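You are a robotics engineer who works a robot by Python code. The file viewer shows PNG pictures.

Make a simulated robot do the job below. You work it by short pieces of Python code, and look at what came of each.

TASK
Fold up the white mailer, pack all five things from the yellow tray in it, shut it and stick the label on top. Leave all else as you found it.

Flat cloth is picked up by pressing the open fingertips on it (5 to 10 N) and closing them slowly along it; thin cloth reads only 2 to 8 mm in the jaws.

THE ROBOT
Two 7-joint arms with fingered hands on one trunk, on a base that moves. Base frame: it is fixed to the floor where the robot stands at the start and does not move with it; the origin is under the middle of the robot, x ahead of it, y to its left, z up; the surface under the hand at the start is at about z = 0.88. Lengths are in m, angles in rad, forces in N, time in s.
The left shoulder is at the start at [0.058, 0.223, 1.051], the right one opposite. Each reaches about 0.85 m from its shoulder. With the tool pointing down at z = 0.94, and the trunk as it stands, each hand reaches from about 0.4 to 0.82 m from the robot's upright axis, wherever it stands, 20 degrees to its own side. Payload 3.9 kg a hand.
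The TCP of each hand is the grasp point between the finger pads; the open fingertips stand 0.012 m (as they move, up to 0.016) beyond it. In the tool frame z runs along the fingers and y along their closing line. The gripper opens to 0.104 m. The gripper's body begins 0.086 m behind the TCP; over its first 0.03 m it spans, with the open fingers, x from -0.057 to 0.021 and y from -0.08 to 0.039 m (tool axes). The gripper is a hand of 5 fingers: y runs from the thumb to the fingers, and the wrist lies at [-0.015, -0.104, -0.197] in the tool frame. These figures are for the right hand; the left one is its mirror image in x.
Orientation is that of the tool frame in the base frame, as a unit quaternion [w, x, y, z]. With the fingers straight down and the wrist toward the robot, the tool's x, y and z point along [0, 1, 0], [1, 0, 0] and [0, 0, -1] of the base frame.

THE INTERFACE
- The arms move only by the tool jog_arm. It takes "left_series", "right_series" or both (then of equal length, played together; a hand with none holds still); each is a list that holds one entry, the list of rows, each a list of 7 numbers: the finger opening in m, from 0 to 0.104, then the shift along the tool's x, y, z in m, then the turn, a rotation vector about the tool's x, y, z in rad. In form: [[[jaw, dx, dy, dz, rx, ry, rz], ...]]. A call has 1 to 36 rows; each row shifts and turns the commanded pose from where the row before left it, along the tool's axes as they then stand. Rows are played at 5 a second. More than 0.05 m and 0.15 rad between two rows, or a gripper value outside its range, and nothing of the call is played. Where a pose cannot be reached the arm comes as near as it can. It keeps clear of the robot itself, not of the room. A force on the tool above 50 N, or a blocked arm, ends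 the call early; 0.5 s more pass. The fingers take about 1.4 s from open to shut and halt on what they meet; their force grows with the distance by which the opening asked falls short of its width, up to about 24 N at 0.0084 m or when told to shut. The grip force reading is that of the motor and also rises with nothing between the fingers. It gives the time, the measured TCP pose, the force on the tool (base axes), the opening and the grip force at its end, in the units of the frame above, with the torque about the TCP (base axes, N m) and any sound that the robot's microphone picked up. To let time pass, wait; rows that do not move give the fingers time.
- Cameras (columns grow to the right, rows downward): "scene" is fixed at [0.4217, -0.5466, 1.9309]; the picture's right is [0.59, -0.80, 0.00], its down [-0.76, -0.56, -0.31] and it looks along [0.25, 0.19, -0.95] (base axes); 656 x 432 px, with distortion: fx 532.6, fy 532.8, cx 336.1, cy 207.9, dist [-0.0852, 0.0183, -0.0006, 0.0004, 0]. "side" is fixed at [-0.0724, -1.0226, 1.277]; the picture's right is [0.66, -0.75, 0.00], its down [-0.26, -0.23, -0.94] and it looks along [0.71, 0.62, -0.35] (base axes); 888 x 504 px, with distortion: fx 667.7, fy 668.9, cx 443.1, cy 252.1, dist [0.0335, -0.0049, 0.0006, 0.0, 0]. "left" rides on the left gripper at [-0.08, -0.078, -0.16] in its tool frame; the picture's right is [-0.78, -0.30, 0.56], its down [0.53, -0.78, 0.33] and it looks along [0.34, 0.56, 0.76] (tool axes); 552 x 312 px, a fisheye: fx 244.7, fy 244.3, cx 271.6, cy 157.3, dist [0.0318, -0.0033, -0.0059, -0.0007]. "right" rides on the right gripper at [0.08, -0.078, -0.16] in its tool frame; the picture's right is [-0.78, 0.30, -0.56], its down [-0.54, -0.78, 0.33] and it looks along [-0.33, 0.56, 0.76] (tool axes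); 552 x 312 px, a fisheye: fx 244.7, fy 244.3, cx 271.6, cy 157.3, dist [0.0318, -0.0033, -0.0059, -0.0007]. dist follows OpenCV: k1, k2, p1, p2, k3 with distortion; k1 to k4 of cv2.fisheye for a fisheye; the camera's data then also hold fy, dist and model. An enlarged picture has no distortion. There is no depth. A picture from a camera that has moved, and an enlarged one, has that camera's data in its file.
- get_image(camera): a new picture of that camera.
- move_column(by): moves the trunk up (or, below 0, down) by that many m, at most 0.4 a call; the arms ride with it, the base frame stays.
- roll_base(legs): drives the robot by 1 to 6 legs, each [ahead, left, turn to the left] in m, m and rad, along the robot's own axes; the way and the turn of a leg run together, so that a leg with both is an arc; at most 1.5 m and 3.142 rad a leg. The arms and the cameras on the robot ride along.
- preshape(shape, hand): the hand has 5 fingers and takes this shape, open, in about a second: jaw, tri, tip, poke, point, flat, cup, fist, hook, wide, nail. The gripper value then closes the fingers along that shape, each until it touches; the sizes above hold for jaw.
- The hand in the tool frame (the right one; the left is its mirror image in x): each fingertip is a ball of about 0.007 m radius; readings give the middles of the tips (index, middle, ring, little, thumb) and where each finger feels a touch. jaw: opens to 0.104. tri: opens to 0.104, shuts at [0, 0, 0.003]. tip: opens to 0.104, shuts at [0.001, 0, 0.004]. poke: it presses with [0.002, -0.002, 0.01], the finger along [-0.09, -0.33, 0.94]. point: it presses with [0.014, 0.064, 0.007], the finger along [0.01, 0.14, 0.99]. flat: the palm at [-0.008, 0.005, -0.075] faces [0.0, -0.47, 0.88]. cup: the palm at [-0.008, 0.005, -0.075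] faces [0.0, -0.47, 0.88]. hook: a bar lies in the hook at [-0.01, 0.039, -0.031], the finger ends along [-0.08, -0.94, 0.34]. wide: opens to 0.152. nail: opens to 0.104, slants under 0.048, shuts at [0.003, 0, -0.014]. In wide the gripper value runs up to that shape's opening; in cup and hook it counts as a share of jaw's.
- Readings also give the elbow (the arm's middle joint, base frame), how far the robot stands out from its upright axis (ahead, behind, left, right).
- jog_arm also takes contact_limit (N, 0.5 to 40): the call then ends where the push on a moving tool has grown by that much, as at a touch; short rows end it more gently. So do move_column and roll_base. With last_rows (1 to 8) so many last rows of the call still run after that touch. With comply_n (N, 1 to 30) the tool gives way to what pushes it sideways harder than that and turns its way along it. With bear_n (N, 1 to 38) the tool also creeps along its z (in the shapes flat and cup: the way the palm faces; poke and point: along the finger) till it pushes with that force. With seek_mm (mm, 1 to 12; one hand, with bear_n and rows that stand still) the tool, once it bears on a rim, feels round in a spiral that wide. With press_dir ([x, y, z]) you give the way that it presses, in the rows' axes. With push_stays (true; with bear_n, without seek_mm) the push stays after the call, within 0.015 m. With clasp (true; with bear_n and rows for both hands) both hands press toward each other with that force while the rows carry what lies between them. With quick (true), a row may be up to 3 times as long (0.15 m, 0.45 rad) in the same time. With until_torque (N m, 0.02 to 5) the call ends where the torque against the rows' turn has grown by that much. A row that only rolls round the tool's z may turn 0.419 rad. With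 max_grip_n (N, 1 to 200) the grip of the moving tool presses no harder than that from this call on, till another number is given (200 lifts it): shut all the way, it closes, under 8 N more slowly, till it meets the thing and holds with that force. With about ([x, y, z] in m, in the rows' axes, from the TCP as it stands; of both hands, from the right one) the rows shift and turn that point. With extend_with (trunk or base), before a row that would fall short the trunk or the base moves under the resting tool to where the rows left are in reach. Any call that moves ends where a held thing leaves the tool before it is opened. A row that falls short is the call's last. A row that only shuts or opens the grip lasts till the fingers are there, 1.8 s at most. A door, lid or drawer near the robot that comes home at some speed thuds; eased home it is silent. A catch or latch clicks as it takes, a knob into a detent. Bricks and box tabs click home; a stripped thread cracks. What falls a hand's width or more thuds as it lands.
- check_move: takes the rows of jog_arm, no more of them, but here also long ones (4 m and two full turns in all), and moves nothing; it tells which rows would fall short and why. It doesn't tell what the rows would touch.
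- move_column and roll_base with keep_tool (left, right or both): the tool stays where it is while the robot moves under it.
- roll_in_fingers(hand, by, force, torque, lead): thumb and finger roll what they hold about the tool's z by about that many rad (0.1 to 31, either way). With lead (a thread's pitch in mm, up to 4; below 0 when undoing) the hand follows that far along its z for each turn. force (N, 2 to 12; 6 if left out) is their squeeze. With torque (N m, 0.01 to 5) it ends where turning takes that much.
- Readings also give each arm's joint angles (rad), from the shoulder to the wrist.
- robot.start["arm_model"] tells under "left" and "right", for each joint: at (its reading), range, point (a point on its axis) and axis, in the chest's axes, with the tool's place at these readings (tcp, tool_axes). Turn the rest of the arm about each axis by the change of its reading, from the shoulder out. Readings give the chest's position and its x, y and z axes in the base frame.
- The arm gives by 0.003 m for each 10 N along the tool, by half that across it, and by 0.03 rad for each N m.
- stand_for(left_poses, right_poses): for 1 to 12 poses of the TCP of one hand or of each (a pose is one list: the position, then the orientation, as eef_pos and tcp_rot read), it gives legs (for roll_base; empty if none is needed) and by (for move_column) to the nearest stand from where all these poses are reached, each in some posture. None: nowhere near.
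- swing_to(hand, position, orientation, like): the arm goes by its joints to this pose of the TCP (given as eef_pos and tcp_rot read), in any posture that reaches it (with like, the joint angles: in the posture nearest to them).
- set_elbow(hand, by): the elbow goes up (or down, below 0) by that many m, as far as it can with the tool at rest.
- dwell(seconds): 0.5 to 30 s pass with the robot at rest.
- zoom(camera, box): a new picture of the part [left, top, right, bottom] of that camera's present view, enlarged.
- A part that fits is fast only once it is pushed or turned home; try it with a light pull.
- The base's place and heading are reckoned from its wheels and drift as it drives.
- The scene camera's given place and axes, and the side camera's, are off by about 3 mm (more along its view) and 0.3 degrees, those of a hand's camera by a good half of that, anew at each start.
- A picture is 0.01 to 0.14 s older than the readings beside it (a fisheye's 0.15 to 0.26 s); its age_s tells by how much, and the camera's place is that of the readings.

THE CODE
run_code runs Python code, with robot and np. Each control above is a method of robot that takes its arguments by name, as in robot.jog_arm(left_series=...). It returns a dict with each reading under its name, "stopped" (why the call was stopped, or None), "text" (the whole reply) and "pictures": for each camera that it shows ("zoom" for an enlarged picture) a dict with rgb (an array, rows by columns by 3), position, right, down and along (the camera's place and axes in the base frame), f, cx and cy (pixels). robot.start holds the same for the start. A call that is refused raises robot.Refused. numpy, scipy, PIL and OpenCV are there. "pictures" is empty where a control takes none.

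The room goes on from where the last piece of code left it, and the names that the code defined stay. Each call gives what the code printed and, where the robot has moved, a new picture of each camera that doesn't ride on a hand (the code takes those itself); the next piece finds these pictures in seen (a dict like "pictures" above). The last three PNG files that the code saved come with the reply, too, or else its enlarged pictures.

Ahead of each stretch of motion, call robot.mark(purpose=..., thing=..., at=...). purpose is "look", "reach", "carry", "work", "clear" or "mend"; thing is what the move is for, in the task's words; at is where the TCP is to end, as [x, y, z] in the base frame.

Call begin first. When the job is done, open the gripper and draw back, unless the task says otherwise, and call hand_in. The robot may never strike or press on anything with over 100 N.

Request:
begin()

```text
The code runs in /workdir/runs/start0.
clock: 0.0
left_eef_pos: [0.5034, -0.0279, 1.0872]
left_tcp_rot: [0.0, 0.708, 0.707, -0.001]
left_contact_force: [0.1, 1.0, 0.0]
left_wrist_torque: [0.02, 0.0, -0.03]
left_gripper_width: 0.1036
left_gripper_force: 0.1
left_shape: jaw
left_fingertips: [[-0.0063, 0.0586, 0.0023], [0.0108, 0.0584, 0.0047], [0.0279, 0.0601, -0.0001], [0.0436, 0.0578, -0.019], [0.0003, -0.0587, 0.002]]
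left_joint angles: [1.997, 0.154, -1.122, 1.571, 1.161, -1.927, 1.255]
left_elbow: [0.3696, 0.2553, 1.1423]
right_eef_pos: [0.4237, -0.4308, 1.0407]
right_tcp_rot: [-0.002, 0.707, 0.707, 0.001]
right_contact_force: [-0.6, 0.4, 0.0]
right_wrist_torque: [-0.01, -0.01, 0.0]
right_gripper_width: 0.1036
right_gripper_force: 0.0
right_shape: jaw
right_fingertips: [[0.0052, 0.0582, 0.0019], [-0.0115, 0.0591, 0.0035], [-0.0281, 0.0591, 0.0], [-0.043, 0.0569, -0.0188], [-0.0003, -0.0595, 0.0019]]
right_joint angles: [0.469, 1.784, 0.173, 1.939, 1.696, -1.337, 0.407]
right_elbow: [0.0544, -0.5432, 1.1259]
trunk travel left (down, up): [-0.175, 0.216]
robot x, y, heading: [-0.0031, -0.0005, 0.003]
stands out: [0.579, 0.424, 0.322, 0.615]
chest position: [0.0192, -0.0027, 1.0572]
chest axes: [[0.9858, 0.0004, -0.1678], [0.0, 1.0, 0.0021], [0.1678, -0.0021, 0.9858]]
at 0 s; pictures: scene, side
```

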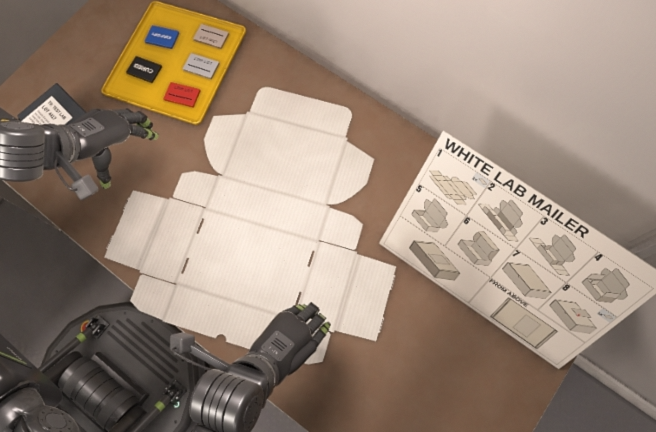

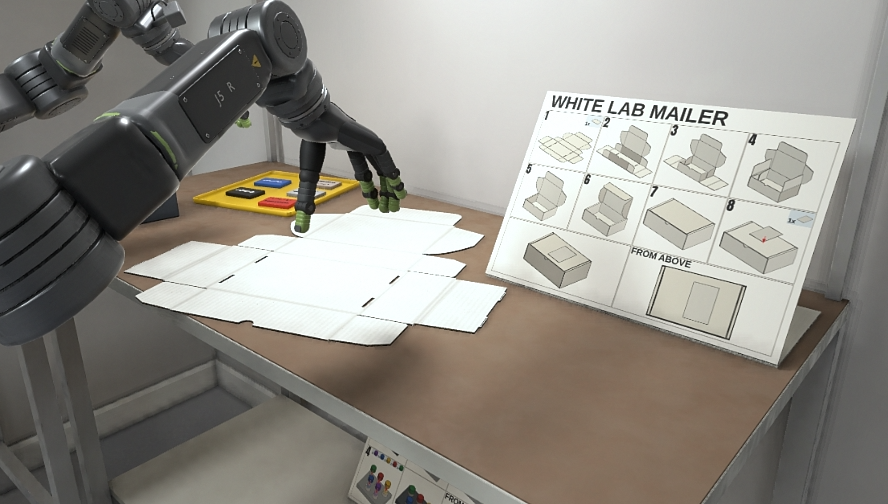

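```python
from PIL import Image
import os
print(os.getcwd())
print(robot.start.keys())
print(robot.start['arm_model'])
def sv(p,name): Image.fromarray(p['rgb']).save(name)
r=robot.zoom(camera='side',box=[480,80,870,380]); sv(r['pictures']['zoom'],'a.png'); print(r['text']); print(r['pictures']['zoom']['rgb'].shape)
r=robot.zoom(camera='side',box=[510,100,690,240]); sv(r['pictures']['zoom'],'b.png')
r=robot.zoom(camera='side',box=[660,115,850,290]); sv(r['pictures']['zoom'],'c.png')
```

```text
/workdir/runs/start0
dict_keys(['stopped', 'text', 'clock', 'left_eef_pos', 'left_tcp_rot', 'left_contact_force', 'left_wrist_torque', 'left_gripper_width', 'left_gripper_force', 'left_shape', 'left_fingertips', 'left_joint angles', 'left_elbow', 'right_eef_pos', 'right_tcp_rot', 'right_contact_force', 'right_wrist_torque', 'right_gripper_width', 'right_gripper_force', 'right_shape', 'right_fingertips', 'right_joint angles', 'right_elbow', 'trunk travel left (down, up)', 'robot x, y, heading', 'stands out', 'chest position', 'chest axes', 'pictures', 'arm_model'])
{'left': {'at': [1.99666, 0.15376, -1.12312, 1.56992, 1.16117, -1.92615, 1.25542], 'range': [[-1.15192, 2.96706], [-0.40143, 2.56563], [-2.56563, 2.56563], [0.03491, 2.51327], [-2.86234, 2.86234], [-2.00713, 2.00713], [-3.00197, 3.00197]], 'point': [[0.0386, 0.1558, 0.0001], [0.0386, 0.2253, 0.0], [0.127, 0.2404, 0.0402], [0.3322, 0.2578, 0.1431], [0.345, 0.1748, 0.1951], [0.334, -0.0082, 0.2883], [0.3741, -0.0083, 0.2506]], 'axis': [[-0.0004, -1.0, 0.0021], [-0.4143, 0.002, 0.9101], [-0.8995, -0.1536, -0.4091], [0.4336, -0.4296, -0.7921], [0.0533, 0.8897, -0.4533], [-0.6523, -0.3127, -0.6904], [-0.7274, 0.0022, 0.6863]], 'slides': [False, False, False, False, False, False, False], 'tcp': [0.4701, -0.0238, 0.1115], 'tool_axes':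 [[-0.0003, 1.0, -0.0035], [0.9858, 0.0008, 0.1679], [0.1679, -0.0034, -0.9858]]}, 'right': {'at': [0.46949, 1.7832, 0.17366, 1.93889, 1.69663, -1.33605, 0.40753], 'range': [[-1.15192, 2.96706], [-0.40143, 2.56563], [-2.56563, 2.56563], [0.03491, 2.51327], [-2.86234, 2.86234], [-2.00713, 2.00713], [-3.00197, 3.00197]], 'point': [[0.0385, -0.1513, 0.0008], [0.0384, -0.2208, 0.0009], [0.029, -0.3169, 0.0196], [0.023, -0.5402, 0.0751], [0.1027, -0.5207, 0.1302], [0.2635, -0.4413, 0.2308], [0.3035, -0.4414, 0.193]], 'axis': [[-0.0004, -1.0, 0.0021], [-0.8912, -0.0006, -0.4537], [-0.096, -0.9771, 0.1899], [-0.5907, 0.2095, 0.7792], [0.782, 0.3865, 0.4889], [0.2713, -0.9174, 0.2912], [0.7276, -0.0026, -0.686]], 'slides': [False, False, False, False, False, False, False], 'tcp': [0.3996, -0.4269, 0.0538], 'tool_axes': [[0.0006, 1.0, -0.0032], [0.9858, 0.0, 0.1682], [0.1682, -0.0032, -0.9857]]}}
1.69 times; it has an f, cx and cy of its own
(505, 888, 3)
at 0 s; pictures: a.png, b.png, c.png
```

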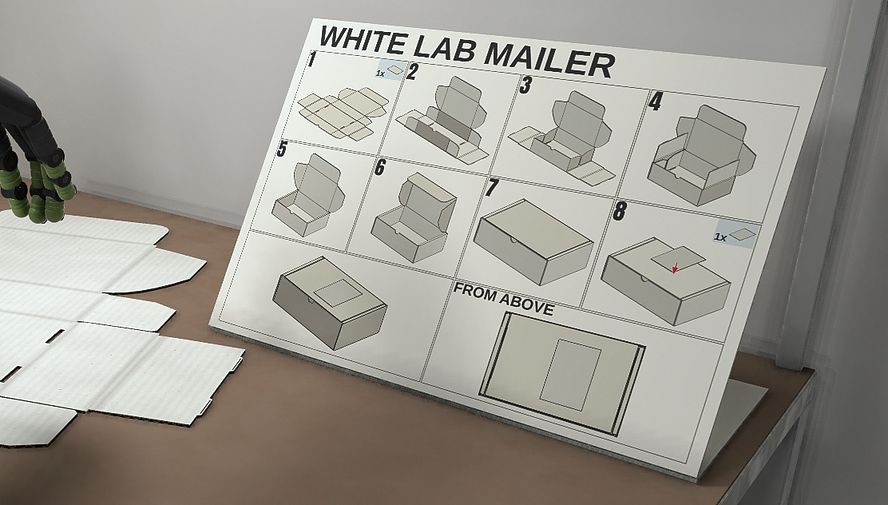

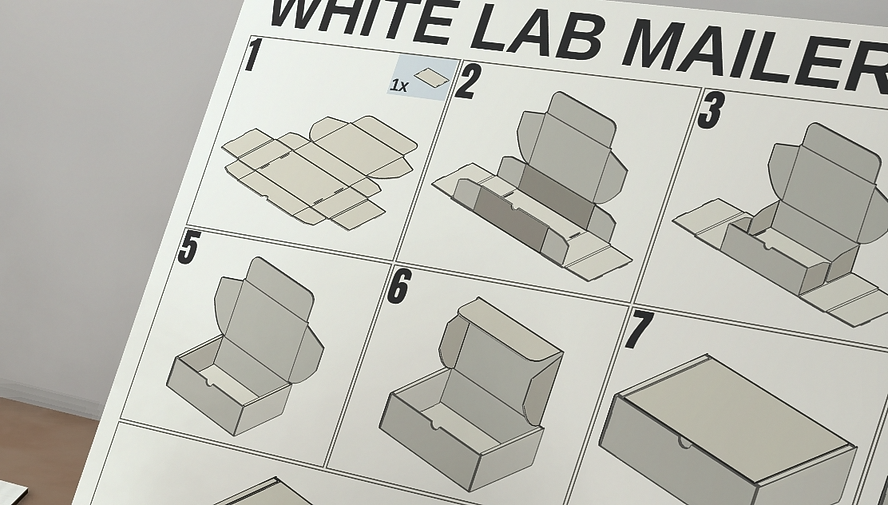

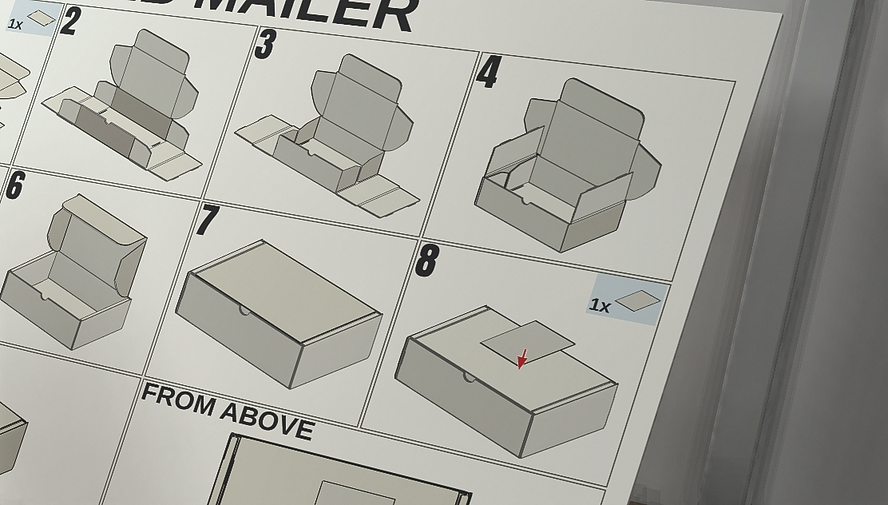

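```python
Z={}
def zm(cam,box,name):
    r=robot.zoom(camera=cam,box=box); p=r['pictures']['zoom']; sv(p,name); Z[name]=p; print(name,p['rgb'].shape,{k:v for k,v in p.items() if k!='rgb'}); return p
zm('scene',[90,70,420,380],'a.png')
zm('scene',[0,60,130,170],'b.png')
zm('scene',[95,0,255,130],'c.png')
print({k:{kk:vv for kk,vv in v.items() if kk!='rgb'} for k,v in robot.start['pictures'].items()})
```

```text
a.png (437, 656, 3) {'position': array([ 0.4217, -0.5466,  1.9309]), 'right': array([ 0.5938, -0.8046,  0.    ]), 'down': array([-0.7641, -0.564 , -0.3131]), 'along': array([ 0.2519,  0.1859, -0.9497]), 'f': 732.5, 'cx': 443.6, 'cy': 193.9, 'age_s': 0.092}
b.png (437, 656, 3) {'position': array([ 0.4217, -0.5466,  1.9309]), 'right': array([ 0.5938, -0.8046,  0.    ]), 'down': array([-0.7641, -0.564 , -0.3131]), 'along': array([ 0.2519,  0.1859, -0.9497]), 'f': 2019.5, 'cx': 1348.6, 'cy': 582.7, 'age_s': 0.092}
c.png (437, 656, 3) {'position': array([ 0.4217, -0.5466,  1.9309]), 'right': array([ 0.5938, -0.8046,  0.    ]), 'down': array([-0.7641, -0.564 , -0.3131]), 'along': array([ 0.2519,  0.1859, -0.9497]), 'f': 1713.8, 'cx': 858.8, 'cy': 688.6, 'age_s': 0.092}
{'scene': {'position': array([ 0.4217, -0.5466,  1.9309]), 'right': array([ 0.5938, -0.8046,  0.    ]), 'down': array([-0.7641, -0.564 , -0.3131]), 'along': array([ 0.2519,  0.1859, -0.9497]), 'f': 532.6, 'cx': 336.1, 'cy': 207.9, 'fy': 532.8, 'dist': array([-0.0852,  0.0183, -0.0006,  0.0004,  0.    ]), 'model': 'radial', 'age_s': 0.092}, 'right': {'position': array([ 0.3466, -0.3519,  1.1982]), 'right': array([ 0.2971, -0.7767,  0.5555]), 'down': array([-0.7776, -0.5344, -0.3313]), 'along': array([ 0.5542, -0.3336, -0.7627]), 'f': 244.7, 'cx': 271.6, 'cy': 157.3, 'fy': 244.3, 'dist': array([ 0.0318, -0.0033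, -0.0059, -0.0007]), 'model': 'fisheye', 'age_s': 0.219}, 'left': {'position': array([ 0.4256, -0.1078,  1.2478]), 'right': array([-0.2962, -0.7758, -0.5572]), 'down': array([-0.7785,  0.534 , -0.3297]), 'along': array([ 0.5533,  0.3361, -0.7622]), 'f': 244.7, 'cx': 271.6, 'cy': 157.3, 'fy': 244.3, 'dist': array([ 0.0318, -0.0033, -0.0059, -0.0007]), 'model': 'fisheye', 'age_s': 0.233}, 'side': {'position': array([-0.0724, -1.0226,  1.277 ]), 'right': array([ 0.6587, -0.7524,  0.    ]), 'down': array([-0.2626, -0.2299, -0.9371]), 'along': array([ 0.7051,  0.6173, -0.349 ]), 'f': 667.7, 'cx': 443.1, 'cy': 252.1, 'fy': 668.9, 'dist': array([ 0.0335, -0.0049,  0.0006,  0.    ,  0.    ]), 'model': 'radial', 'age_s': 0.08}}
at 0 s; pictures: a.png, b.png, c.png
```

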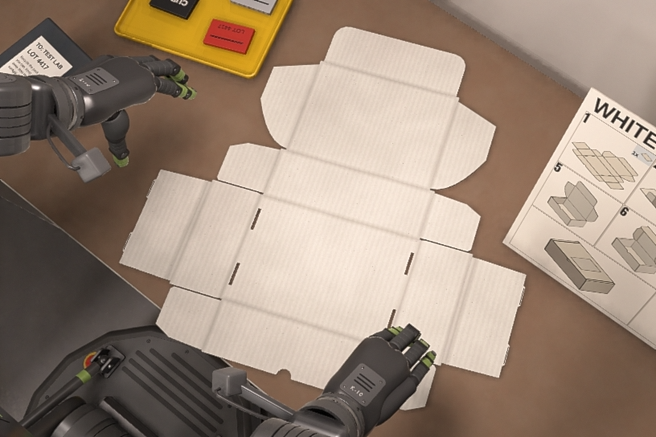

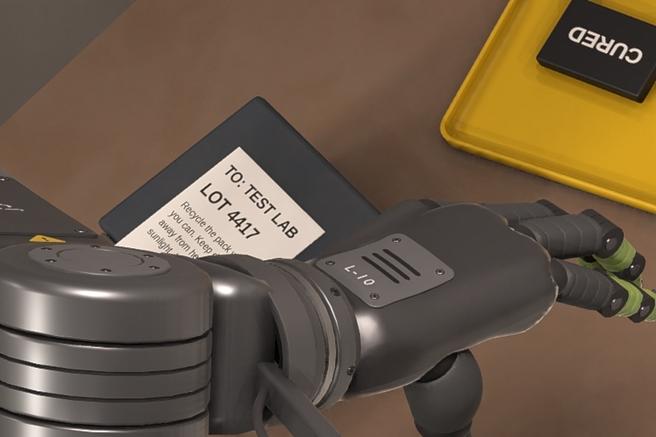

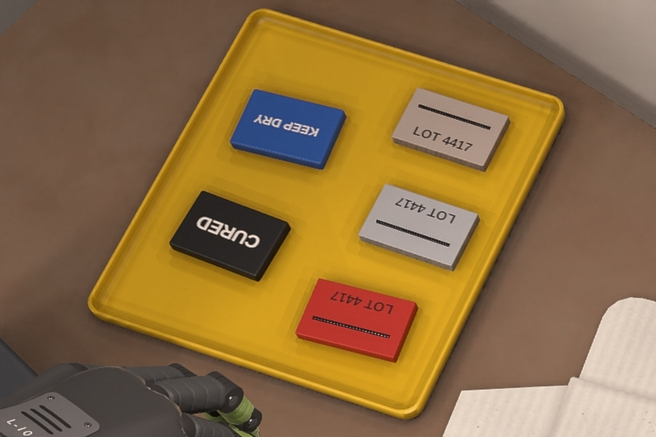

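```python
import cv2
def up(p,name,s=2): Image.fromarray(cv2.resize(p['rgb'],None,fx=s,fy=s,interpolation=cv2.INTER_CUBIC)).save(name)
up(robot.start['pictures']['left'],'a.png')
up(robot.start['pictures']['right'],'b.png')
zm('side',[90,150,380,300],'c.png')
```

```text
c.png (505, 888, 3) {'position': array([-0.0724, -1.0226,  1.277 ]), 'right': array([ 0.6587, -0.7524,  0.    ]), 'down': array([-0.2626, -0.2299, -0.9371]), 'along': array([ 0.7051,  0.6173, -0.349 ]), 'f': 2066.1, 'cx': 1082.9, 'cy': 335.9, 'age_s': 0.08}
at 0 s; pictures: a.png, b.png, c.png
```

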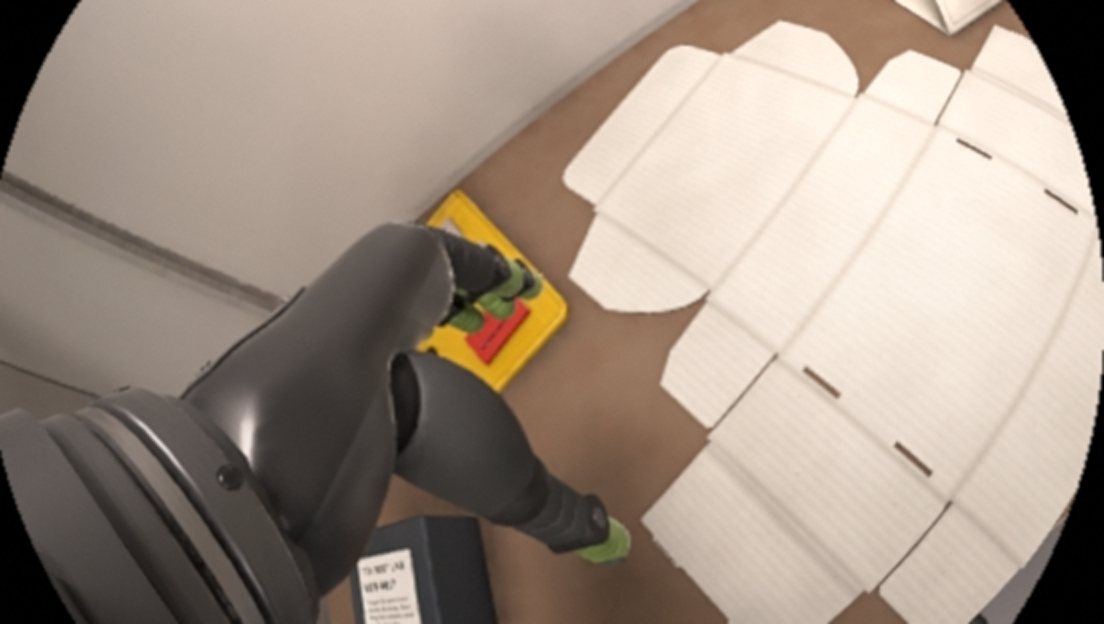

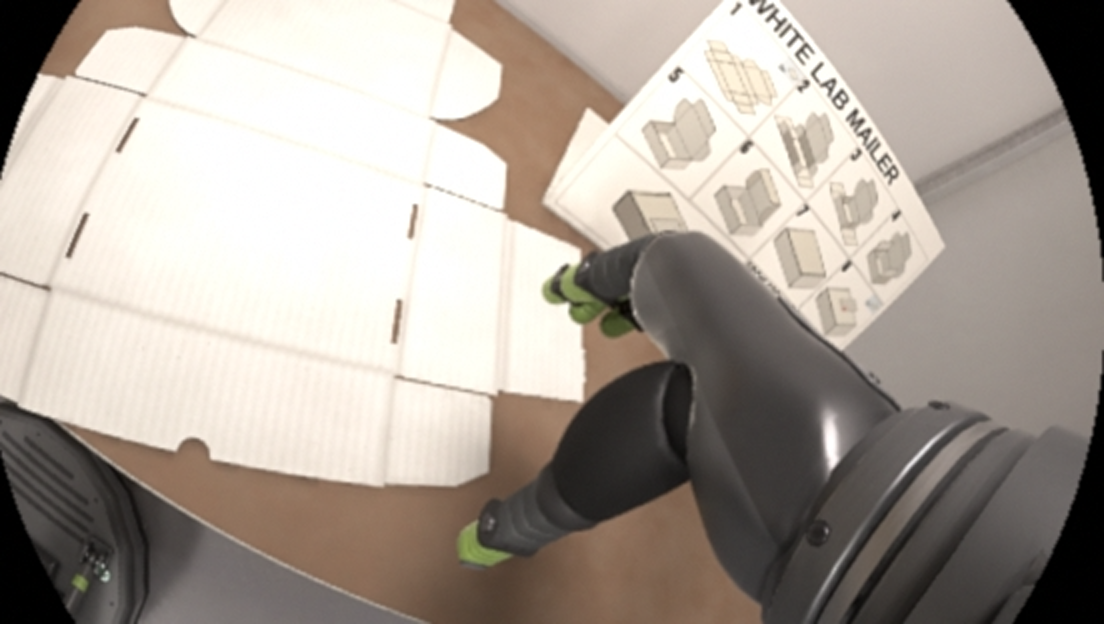

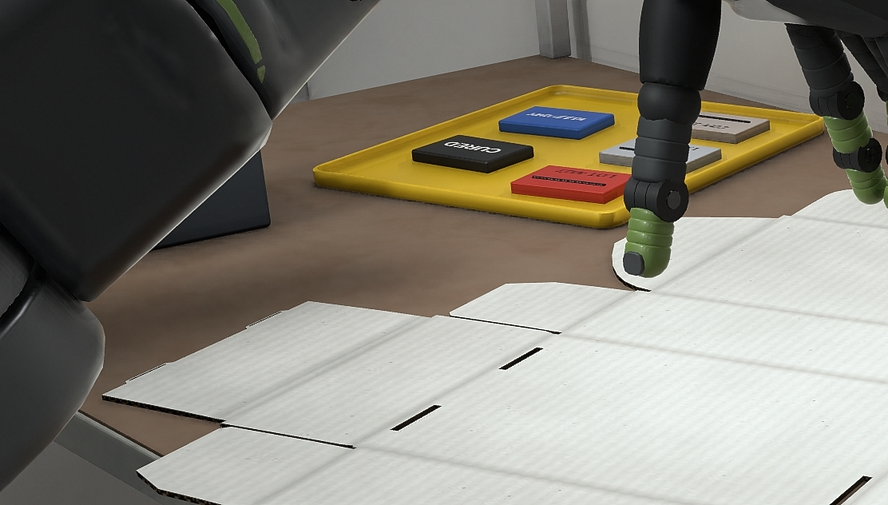

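```python
src='''
import numpy as np, cv2
from PIL import Image
def camR(p): 
    R=np.array([p['right'],p['down'],p['along']],float)
    U,S,Vt=np.linalg.svd(R); return U@Vt
def proj(p,X):
    X=np.asarray(X,float); sh=X.shape[:-1]; X=X.reshape(-1,3)
    c=(X-np.array(p['position']))@camR(p).T
    fx=p['f']; fy=p.get('fy',fx); m=p.get('model',None)
    if m=='fisheye':
        r=np.hypot(c[:,0],c[:,1])+1e-12; th=np.arctan2(r,c[:,2]); k=p['dist']
        td=th*(1+k[0]*th**2+k[1]*th**4+k[2]*th**6+k[3]*th**8)
        x=c[:,0]/r*td; y=c[:,1]/r*td
    else:
        x=c[:,0]/c[:,2]; y=c[:,1]/c[:,2]
        if m=='radial':
            k1,k2,p1,p2,k3=p['dist']; r2=x*x+y*y; d=1+k1*r2+k2*r2*r2+k3*r2**3
            x,y=x*d+2*p1*x*y+p2*(r2+2*x*x), y*d+p1*(r2+2*y*y)+2*p2*x*y
    return np.stack([fx*x+p['cx'],fy*y+p['cy']],-1).reshape(sh+(2,))
def ray(p,uv):
    fx=p['f']; fy=p.get('fy',fx); m=p.get('model',None)
    x=(uv[0]-p['cx'])/fx; y=(uv[1]-p['cy'])/fy
    if m=='fisheye':
        td=np.hypot(x,y)+1e-12; th=td; k=p['dist']
        for i in range(30): th=td/(1+k[0]*th**2+k[1]*th**4+k[2]*th**6+k[3]*th**8)
        c=np.array([x/td*np.sin(th),y/td*np.sin(th),np.cos(th)])
    else:
        if m=='radial':
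            K=np.array([[fx,0,p['cx']],[0,fy,p['cy']],[0,0,1]])
            x,y=cv2.undistortPoints(np.array([[uv]],float),K,np.array(p['dist']))[0,0]
        c=np.array([x,y,1.]); c/=np.linalg.norm(c)
    return np.array(p['position'],float), camR(p).T@c
def onz(p,uv,z):
    o,d=ray(p,uv); return o+d*(z-o[2])/d[2]
def tri(*obs):
    A=np.zeros((3,3)); b=np.zeros(3); rs=[ray(p,uv) for p,uv in obs]
    for o,d in rs:
        M=np.eye(3)-np.outer(d,d); A+=M; b+=M@o
    X=np.linalg.solve(A,b)
    return X,[float(np.linalg.norm(np.cross(X-o,d))) for o,d in rs]
def ortho(p,x0,x1,y0,y1,z,res=0.001,grid=0.05):
    # picture: up = +x, left=+y
    xs=np.arange(x1,x0,-res); ys=np.arange(y1,y0,-res)
    X=np.stack(list(np.meshgrid(xs,ys,indexing='ij'))+[np.full((len(xs),len(ys)),z)],-1)
    uv=proj(p,X).astype(np.float32)
    im=cv2.remap(p['rgb'],uv[...,0],uv[...,1],cv2.INTER_CUBIC)
    if grid:
        for x in np.arange(np.ceil(x0/grid)*grid,x1,grid):
            r=int(round((x1-x)/res)); cv2.line(im,(0,r),(10,r),(0,255,255),1); cv2.putText(im,'%.2f'%x,(12,r+4),0,0.4,(0,255,255),1)
            for y in np.arange(np.ceil(y0/grid)*grid,y1,grid):
                c=int(round((y1-y)/res)); cv2.circle(im,(c,r),1,(0,0,255),-1)
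        for y in np.arange(np.ceil(y0/grid)*grid,y1,grid):
            c=int(round((y1-y)/res)); cv2.line(im,(c,0),(c,10),(0,255,255),1); cv2.putText(im,'%.2f'%y,(c-18,22),0,0.4,(0,255,255),1)
    return im
def save(im,name): Image.fromarray(im).save(name)
'''
open('h.py','w').write(src); exec(src)
P0=robot.start['pictures']
save(ortho(P0['scene'],0.25,1.15,-0.75,0.45,0.88,res=0.001),'a.png')
S=P0['scene'];D=P0['side'];Lc=P0['left'];Rc=P0['right']
za=Z['a.png']; zc=Z['c.png']
# slots ends
print(tri((za,(259,209)),(zc,(539,349))))
print(tri((za,(253,229)),(zc,(503,369))))
print(tri((za,(238,263)),(zc,(437,406))))
print(tri((za,(231,284)),(zc,(395,430))))
print(tri((za,(259,209)),(Lc,(807/2,370/2)),(Rc,(136/2,118/2))))
print(tri((za,(231,284)),(Lc,(930/2,473/2)),(Rc,(69/2,256/2))))
```

```text
(array([ 0.51273788, -0.13200813,  0.8867752 ]), [0.0043988685373757466, 0.004398868537375727])
(array([ 0.48314587, -0.14473104,  0.88723848]), [0.005458239844961878, 0.005458239844961943])
(array([ 0.4322167 , -0.16163804,  0.88693544]), [0.004350851891271138, 0.004350851891271156])
(array([ 0.40235822, -0.17368698,  0.88688284]), [0.005016299158742101, 0.00501629915874204])
(array([ 0.51712212, -0.12778564,  0.87605983]), [0.0026571415653435693, 0.0009031352315291231, 0.0018801016715873625])
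(array([ 0.4057356 , -0.1688375 ,  0.87384415]), [0.003171423493962052, 0.0010613547252092351, 0.002347859605480917])
at 0 s; pictures: a.png
```

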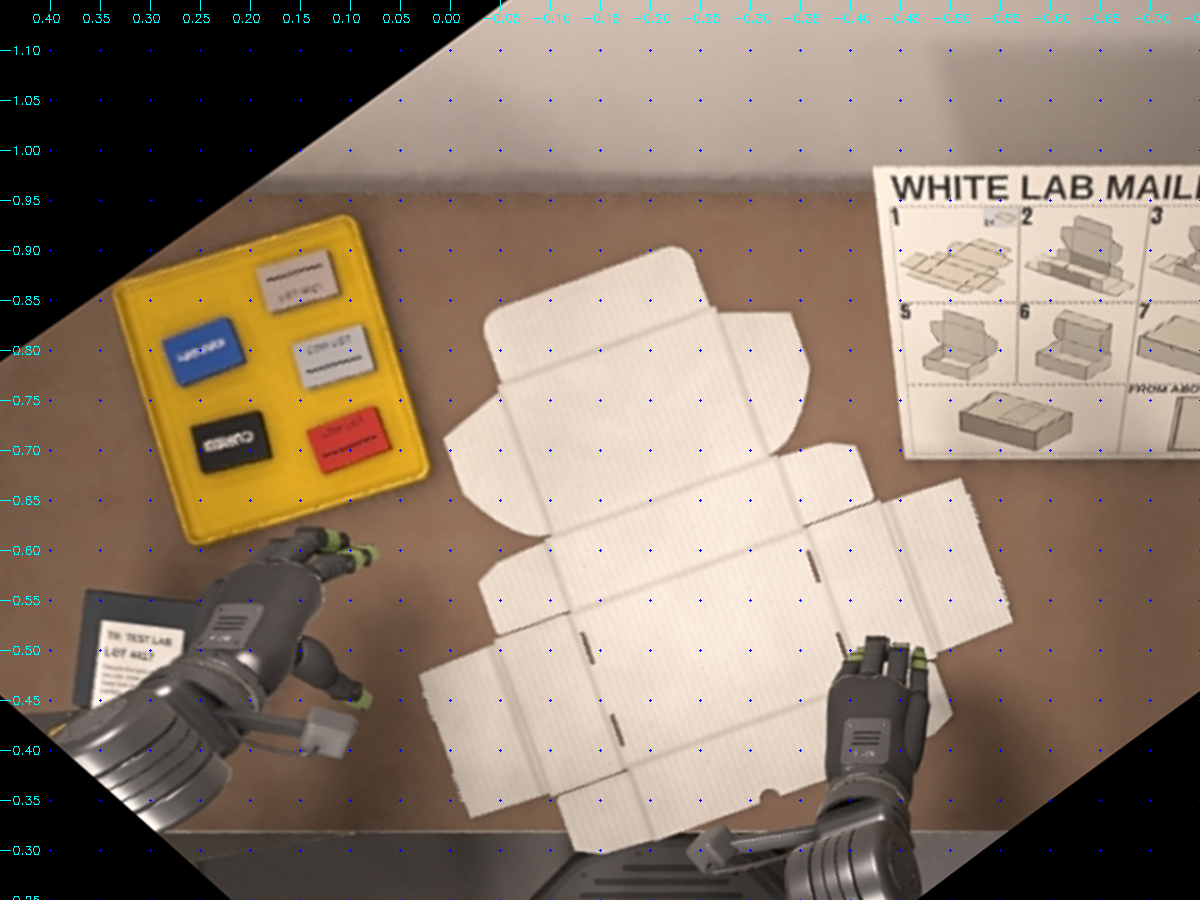

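```python
src2='''
def hires(cam,box,k=4):
    base={'scene':(656,432),'side':(888,504),'left':(552,312),'right':(552,312)}[cam]
    w,h=base[0]/k,base[1]/k
    nx=max(1,int(np.ceil((box[2]-box[0])/(w*0.85)))); ny=max(1,int(np.ceil((box[3]-box[1])/(h*0.85))))
    ts=[]
    for cx in (np.linspace(box[0]+w/2,box[2]-w/2,nx) if nx>1 else [(box[0]+box[2])/2]):
        for cy in (np.linspace(box[1]+h/2,box[3]-h/2,ny) if ny>1 else [(box[1]+box[3])/2]):
            b=[max(0,cx-w/2),max(0,cy-h/2),min(base[0],cx+w/2),min(base[1],cy+h/2)]
            ts.append(robot.zoom(camera=cam,box=[int(round(v)) for v in b])['pictures']['zoom'])
    f=ts[0]['f']; f=float(np.median([t['f'] for t in ts]))
    ex=np.array([[-t['cx']/t['f'],-t['cy']/t['f'],(t['rgb'].shape[1]-1-t['cx'])/t['f'],(t['rgb'].shape[0]-1-t['cy'])/t['f']] for t in ts])
    x0,y0=ex[:,0].min(),ex[:,1].min(); x1,y1=ex[:,2].max(),ex[:,3].max()
    W,H=int((x1-x0)*f)+1,int((y1-y0)*f)+1
    out=np.zeros((H,W,3),np.uint8)
    for t in ts:
        s=f/t['f']; M=np.array([[s,0,-t['cx']*s-x0*f],[0,s,-t['cy']*s-y0*f]])
        im=cv2.warpAffine(t['rgb'],M,(W,H),flags=cv2.INTER_LINEAR)
        m=np.zeros(t['rgb'].shape[:2],np.uint8); m[2:-2,2:-2]=255
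        m=cv2.warpAffine(m,M,(W,H))>250
        out[m]=im[m]
    p={k:ts[0][k] for k in ['position','right','down','along']}; p.update(f=f,cx=-x0*f,cy=-y0*f,rgb=out)
    return p
'''
exec(src2)
import time; t=time.time()
HS=hires('scene',[0,0,420,380],4); print(HS['rgb'].shape,time.time()-t)
HD=hires('side',[100,150,530,360],4); print(HD['rgb'].shape,time.time()-t)
save(HS['rgb'],'a.png'); save(HD['rgb'],'b.png')
r=robot.zoom(camera='right',box=[100,20,300,250]); print({k:v for k,v in r['pictures']['zoom'].items() if k!='rgb'}); sv(r['pictures']['zoom'],'c.png')
```

```text
(1555, 1701, 3) 23.830875158309937
(842, 1718, 3) 33.48454737663269
{'position': array([ 0.3466, -0.3519,  1.1982]), 'right': array([ 0.2971, -0.7767,  0.5555]), 'down': array([-0.7776, -0.5344, -0.3313]), 'along': array([ 0.5542, -0.3336, -0.7627]), 'f': 447.6, 'cx': 458.7, 'cy': 339.3, 'age_s': 0.219}
at 0 s; pictures: a.png, b.png, c.png
```

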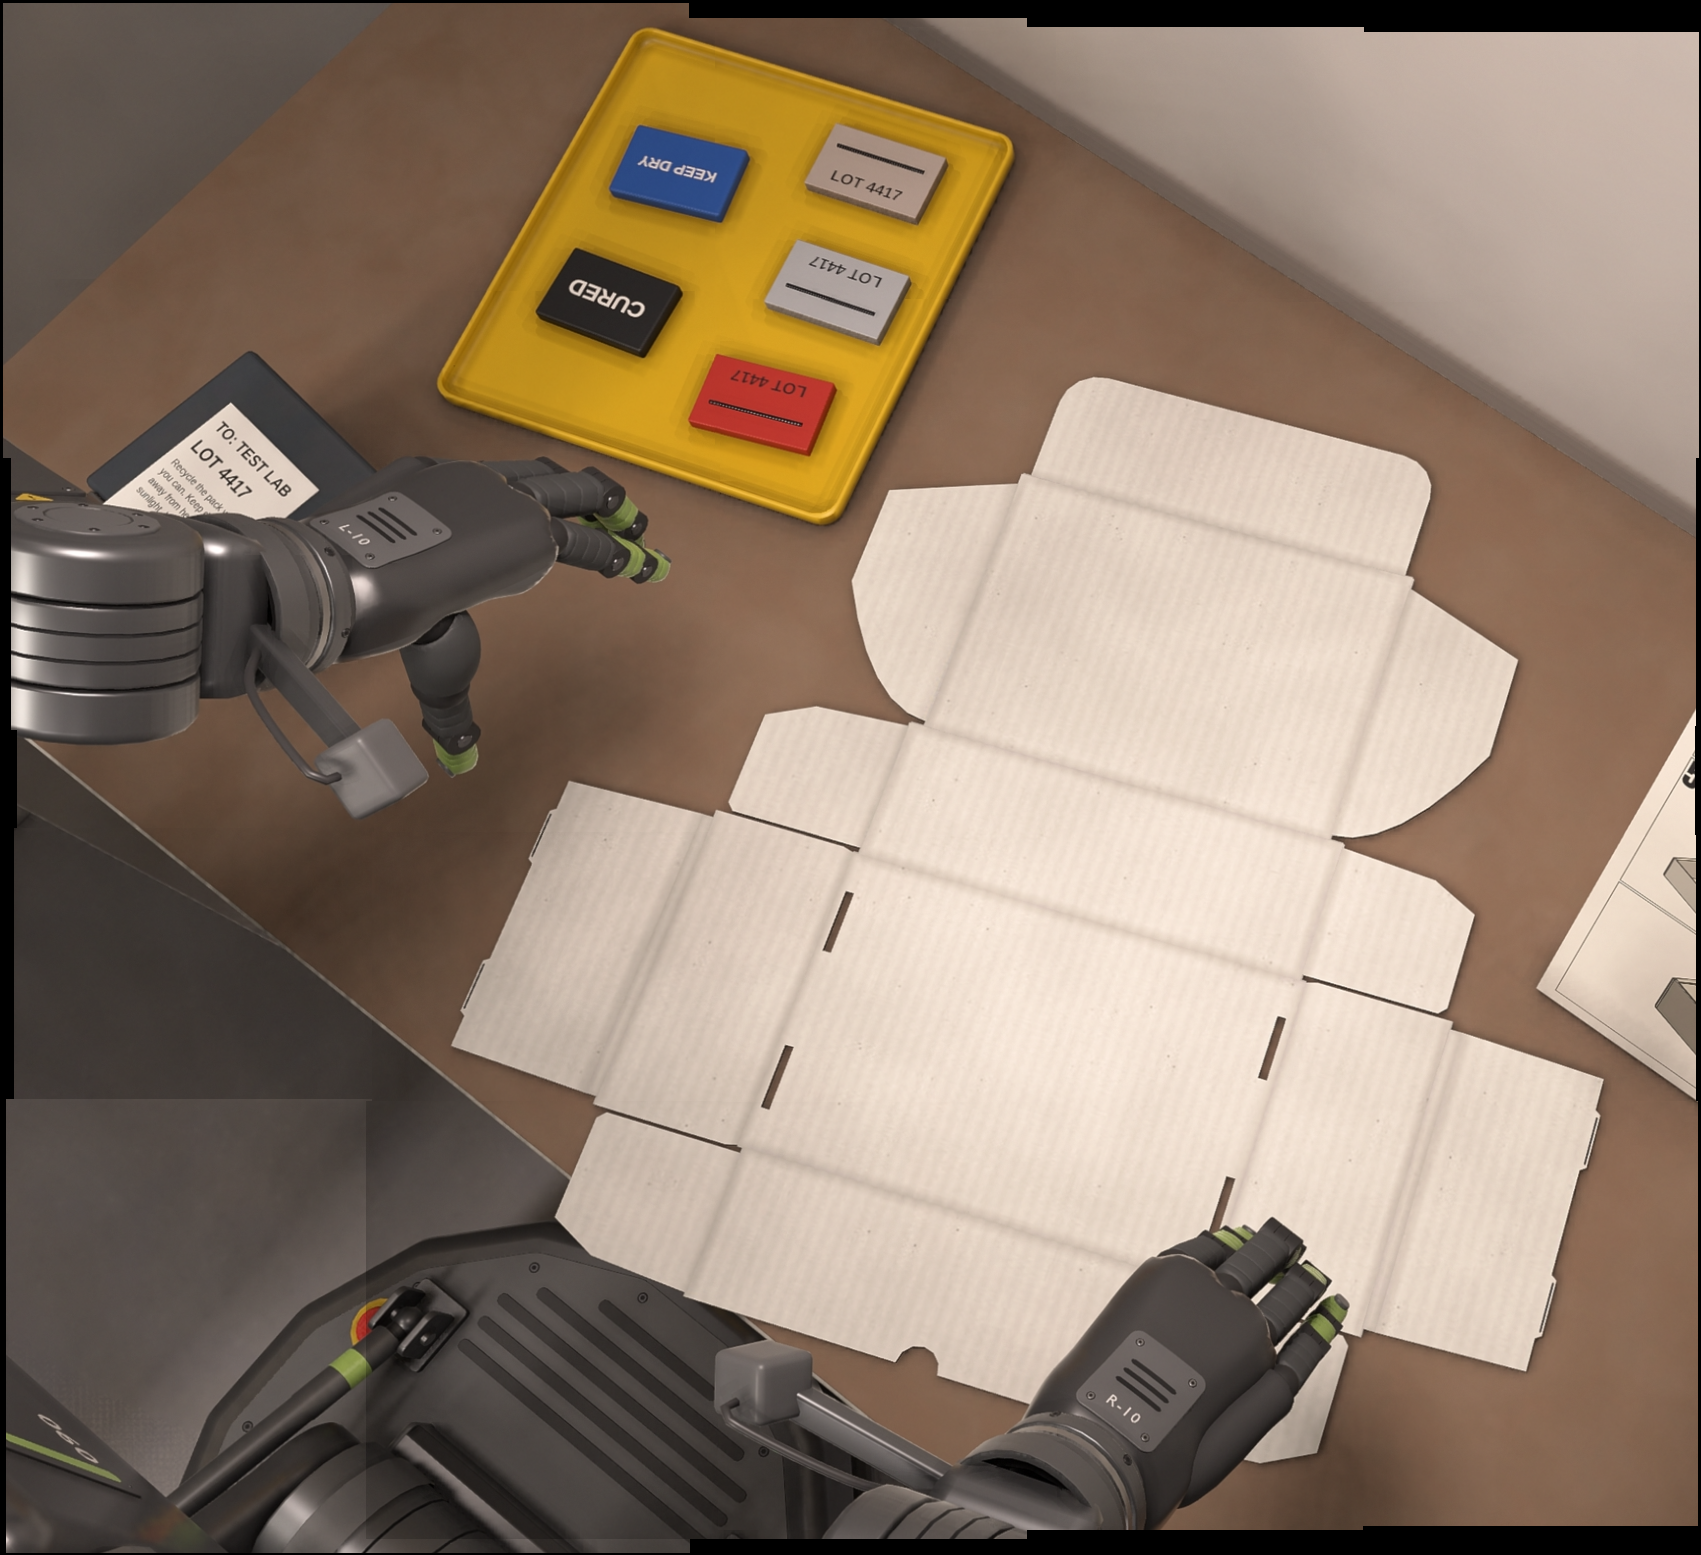

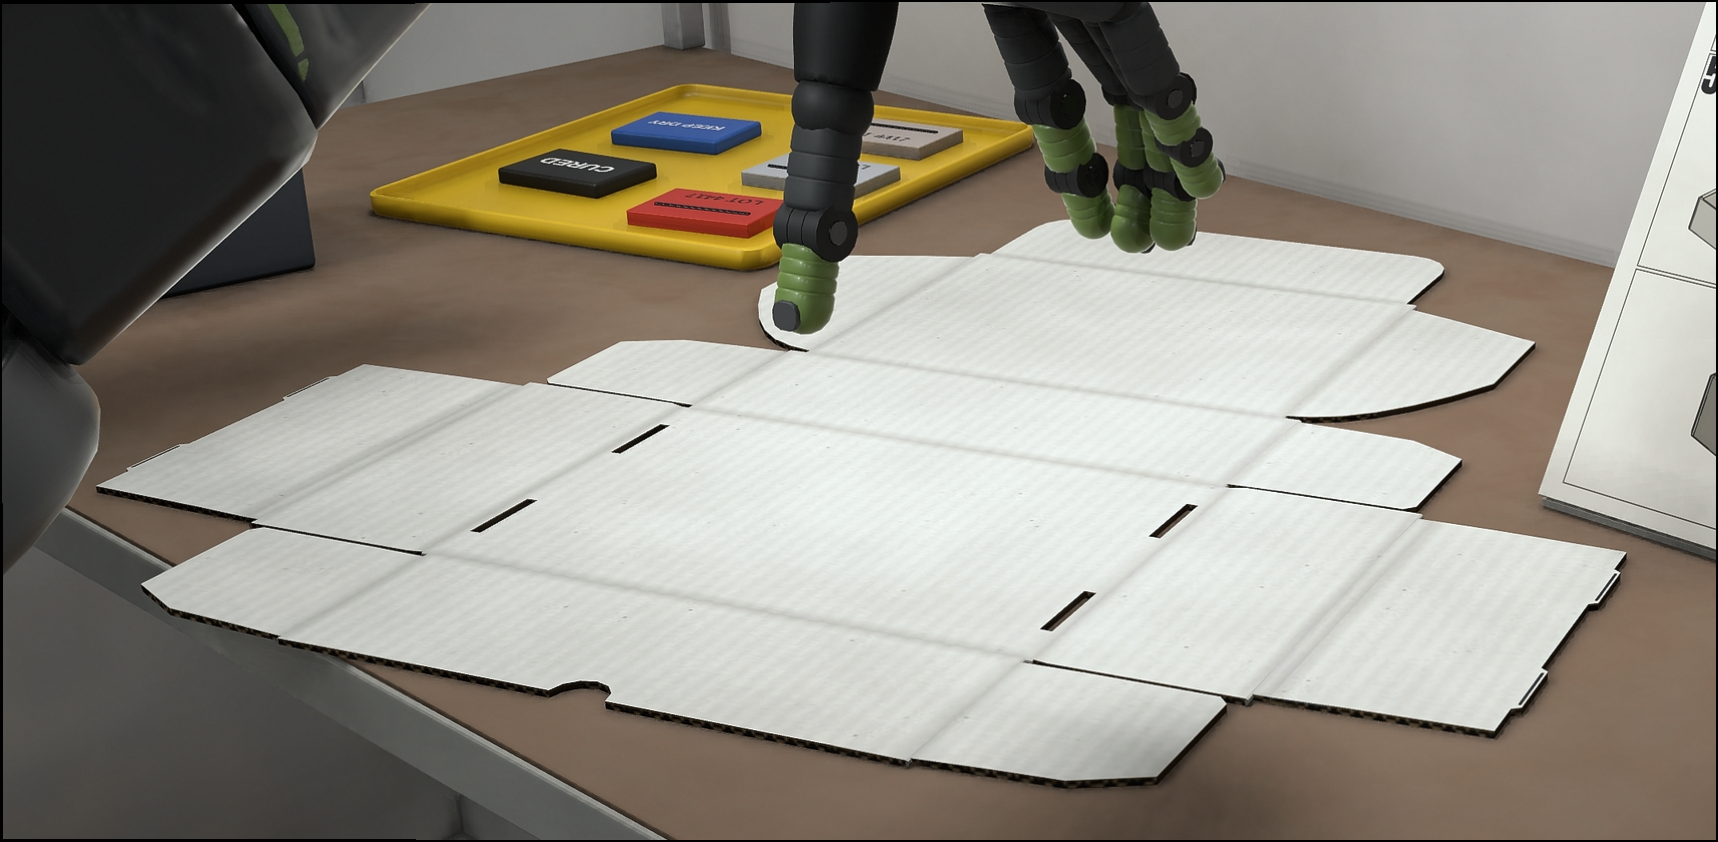

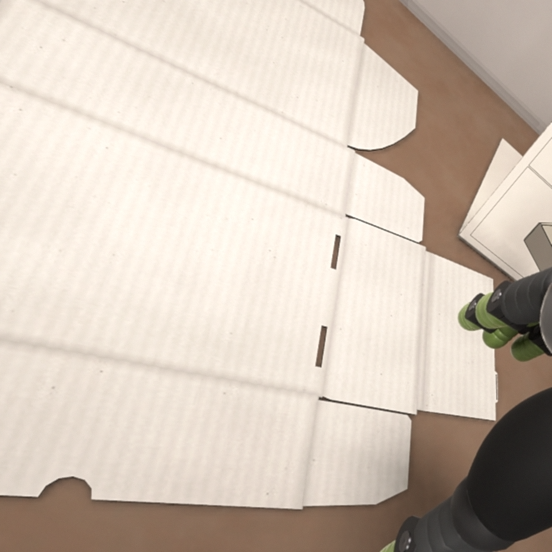

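```python
from scipy.optimize import least_squares
from scipy.spatial.transform import Rotation as Rot
def h2(u,v): return ((u+.5)/2-.5,(v+.5)/2-.5)
F={
'lbf':dict(S=(849,893),D=(664,426),L=h2(807,370),R=h2(136,118)),
'lbn':dict(S=(828,951),D=(617,452),L=h2(838,395),R=h2(120,152)),
'lff':dict(S=(789,1047),D=(532,500),L=h2(897,445),R=h2(86,213)),
'lfn':dict(S=(766,1108),D=(477,531),L=h2(930,473),R=h2(69,256)),
'rbf':dict(S=(1281,1018),D=(1191,506),L=h2(958,141),R=h2(415,204)),
'rbn':dict(S=(1263,1079),D=(1155,537),L=h2(991,156),R=h2(411,238)),
'rff':dict(S=(1230,1178),D=(1089,593),L=h2(1046,191),R=h2(399,300)),
'rfn':dict(D=(1047,629),L=h2(1077,210),R=h2(394,343)),
'lif':dict(S=(569,781),D=(364,365),L=h2(642,521)),
'lin':dict(S=(452,1045),D=(97,487)),
'rif':dict(S=(1604,1080),D=(1627,552),L=h2(997,26),R=h2(581,248)),
'rin':dict(S=(1527,1371),D=(1494,731),R=h2(584,401)),
'rw':dict(S=(1518,660),D=(1535,343),L=h2(780,20),R=h2(501,65)),
'lw':dict(S=(889,490),L=h2(568,275)),
'rbe':dict(S=(1474,914),D=(1462,461),L=h2(910,50),R=h2(506,165)),
'lfe':dict(S=(555,1217),D=(142,583)),
}
cams=dict(S=HS,D=HD,L=Lc,R=Rc)
def corr(p,c):
    q=dict(p); R=Rot.from_rotvec(c[3:]).as_matrix()
    q['position']=np.array(p['position'])+c[:3]
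    for k in ['right','down','along']: q[k]=R@np.array(p[k])
    return q
names=list(F); X0=np.array([tri(*[(cams[c],uv) for c,uv in F[n].items()])[0] for n in names])
# fingertips as known points
def toolR(r,h): q=r[h+'_tcp_rot']; return Rot.from_quat([q[1],q[2],q[3],q[0]]).as_matrix()
def tips(r,h): return np.array(r[h+'_eef_pos'])+np.array(r[h+'_fingertips'])@toolR(r,h).T
def res(x):
    C={k:corr(cams[k],x[6*i:6*i+6]) for i,k in enumerate('SDLR')}; z=x[24]; X=np.c_[x[25:].reshape(-1,2),np.full(len(names),z)]
    r=[]
    for n,Xi in zip(names,X):
        for c,uv in F[n].items(): r+=list((proj(C[c],Xi)-uv)/(1.5 if c in 'SD' else 0.6))
    for i,k in enumerate('SDLR'):
        s=1 if k in 'SD' else 0.55
        r+=list(x[6*i:6*i+3]/(0.003*s))+list(x[6*i+3:6*i+6]/(0.004*s))
    return np.array(r)
sol=least_squares(res,np.r_[np.zeros(24),0.88,X0[:,:2].ravel()])
x=sol.x; print(np.round(x[:24].reshape(4,6),4),x[24],np.sqrt(np.mean(sol.fun**2)))
cov=np.linalg.inv(sol.jac.T@sol.jac); print(np.sqrt(np.diag(cov))[24:28])
for n,v in zip(names,x[25:].reshape(-1,2)): print(n,np.round(v,4))
CC={k:x[6*i:6*i+6].copy() for i,k in enumerate('SDLR')}
for h in ['left','right']:
    print(np.round(proj(corr(HS,CC['S']),tips(robot.start,h))),np.round(proj(corr(HD,CC['D']),tips(robot.start,h))))
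```

```text
[[-0.      0.0032 -0.0027  0.0046 -0.0005  0.0001]
 [-0.     -0.0041 -0.0027 -0.0002  0.0008 -0.0024]
 [ 0.0001  0.0002 -0.0014 -0.0005  0.0004  0.0001]
 [-0.      0.      0.003   0.0008 -0.0012 -0.0004]] 0.8804597235054468 0.5519193290216148
[0.00169707 0.0014098  0.00148385 0.00136442]
lbf [ 0.5172 -0.1258]
lbn [ 0.4873 -0.1372]
lff [ 0.436  -0.1553]
lfn [ 0.4055 -0.1667]
rbf [ 0.5991 -0.3505]
rbn [ 0.5685 -0.3625]
rff [ 0.5175 -0.3802]
rfn [ 0.487 -0.392]
lif [0.4754 0.0378]
lin [ 0.333  -0.0142]
rif [ 0.6715 -0.5038]
rin [ 0.5289 -0.5554]
rw [ 0.8372 -0.333 ]
lw [0.7125 0.0136]
rbe [ 0.7041 -0.3988]
lfe [ 0.3005 -0.1184]
[[651. 568.]
 [624. 550.]
 [596. 522.]
 [551. 487.]
 [456. 755.]] [[ 580. -109.]
 [ 557. -107.]
 [ 536. -123.]
 [ 506. -171.]
 [ 310.  -73.]]
[[1238. 1247.]
 [1271. 1270.]
 [1302. 1292.]
 [1326. 1313.]
 [1074. 1488.]] [[1087.  208.]
 [1126.  222.]
 [1163.  222.]
 [1192.  173.]
 [ 795.  299.]]
at 0 s; pictures: none, as the robot has not moved
```

```python
def frame(x,y,yaw,z=0.0):
    T=np.eye(4); T[:3,:3]=Rot.from_euler('z',yaw).as_matrix(); T[:3,3]=[x,y,z]; return T
def app(T,X): return np.asarray(X,float)@T[:3,:3].T+T[:3,3]
def orthoB(p,T,u0,u1,v0,v1,w,res=0.0005,grid=0.02):
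    us=np.arange(u1,u0,-res); vs=np.arange(v1,v0,-res)
    X=np.stack(list(np.meshgrid(us,vs,indexing='ij'))+[np.full((len(us),len(vs)),w)],-1)
    uv=proj(p,app(T,X)).astype(np.float32)
    im=cv2.remap(p['rgb'],uv[...,0],uv[...,1],cv2.INTER_CUBIC)
    if grid:
        for x in np.arange(np.ceil(u0/grid)*grid,u1,grid):
            r=int(round((u1-x)/res)); cv2.line(im,(0,r),(10,r),(0,255,255),1); cv2.putText(im,'%d'%round(x*1000),(12,r+4),0,0.4,(0,255,255),1)
            for y in np.arange(np.ceil(v0/grid)*grid,v1,grid):
                c=int(round((v1-y)/res)); cv2.circle(im,(c,r),1,(0,0,255),-1)
        for y in np.arange(np.ceil(v0/grid)*grid,v1,grid):
            c=int(round((v1-y)/res)); cv2.line(im,(c,0),(c,10),(0,255,255),1); cv2.putText(im,'%d'%round(y*1000),(c-14,22),0,0.4,(0,255,255),1)
    return im
TB=frame(0.5023,-0.2588,np.radians(20.0))
HSc=corr(HS,CC['S']); HDc=corr(HD,CC['D'])
save(orthoB(HSc,TB,-0.2,0.42,-0.32,0.32,0.8805),'a.png')
Ti=np.linalg.inv(TB)
pts={'lid fl':(1022,474),'lid fr':(1414,577),'tuck top l':(1100,378),'tuck top r':(1405,455),'tuck l':(1032,475),'tuck r':(1405,573),'lid bl':(924,721),'lid br':(1333,836),'back tl':(909,722),'back tr':(1345,843),'base bl':(858,850),'base br':(1304,979),'base fl':(741,1149),'lwall top far':(716,811),'lwall top near':(594,1103),'rwall top far':(1453,1021),'rwall top near':(1362,1336),'front tl':(684,1296),'notch':(920,1347),'ear bl1':(729,802),'ear bl2':(765,715),'ear bl3':(817,707),'ear fl1':(597,1118),'ear fl2':(555,1217),'ear fl3':(590,1255),'wing1':(889,490),'wing2':(852,580),'wing3':(862,636),'wing4':(878,679),'wing5':(893,700),'tab':(549,812),'tab2':(529,858)}
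for k,v in pts.items(): print(k,np.round(app(Ti,onz(HSc,v,0.8805))*1000,1)[:2])
```

```text
lid fl [320.8 115.3]
lid fr [ 321.5 -115.9]
tuck top l [392.1  92.8]
tuck top r [393.5 -89.8]
tuck l [321.8 109.6]
tuck r [ 322.4 -110.4]
lid bl [163.3 116.2]
lid br [ 162.8 -116.6]
back tl [160.5 123.8]
back tr [ 160.8 -123.8]
base bl [ 83.8 124.2]
base br [  83.  -124.8]
base fl [-83.2 124. ]
lwall top far [ 83.  205.3]
lwall top near [-82.4 205.2]
rwall top far [  83.3 -205.5]
rwall top near [ -83.1 -205.6]
front tl [-159.8  123.6]
notch [-149.9    2.2]
ear bl1 [ 89.7 200.5]
ear bl2 [142.2 200.6]
ear bl3 [154.6 175.1]
ear fl1 [-89.2 200.7]
ear fl2 [-141.8  201. ]
ear fl3 [-154.4  176.6]
wing1 [290.  184.2]
wing2 [231.5 184.2]
wing3 [201.2 166.6]
wing4 [179.5 149. ]
wing5 [170.2 136.7]
tab [ 57.2 291.2]
tab2 [ 30.2 290.9]
at 0 s; pictures: a.png
```

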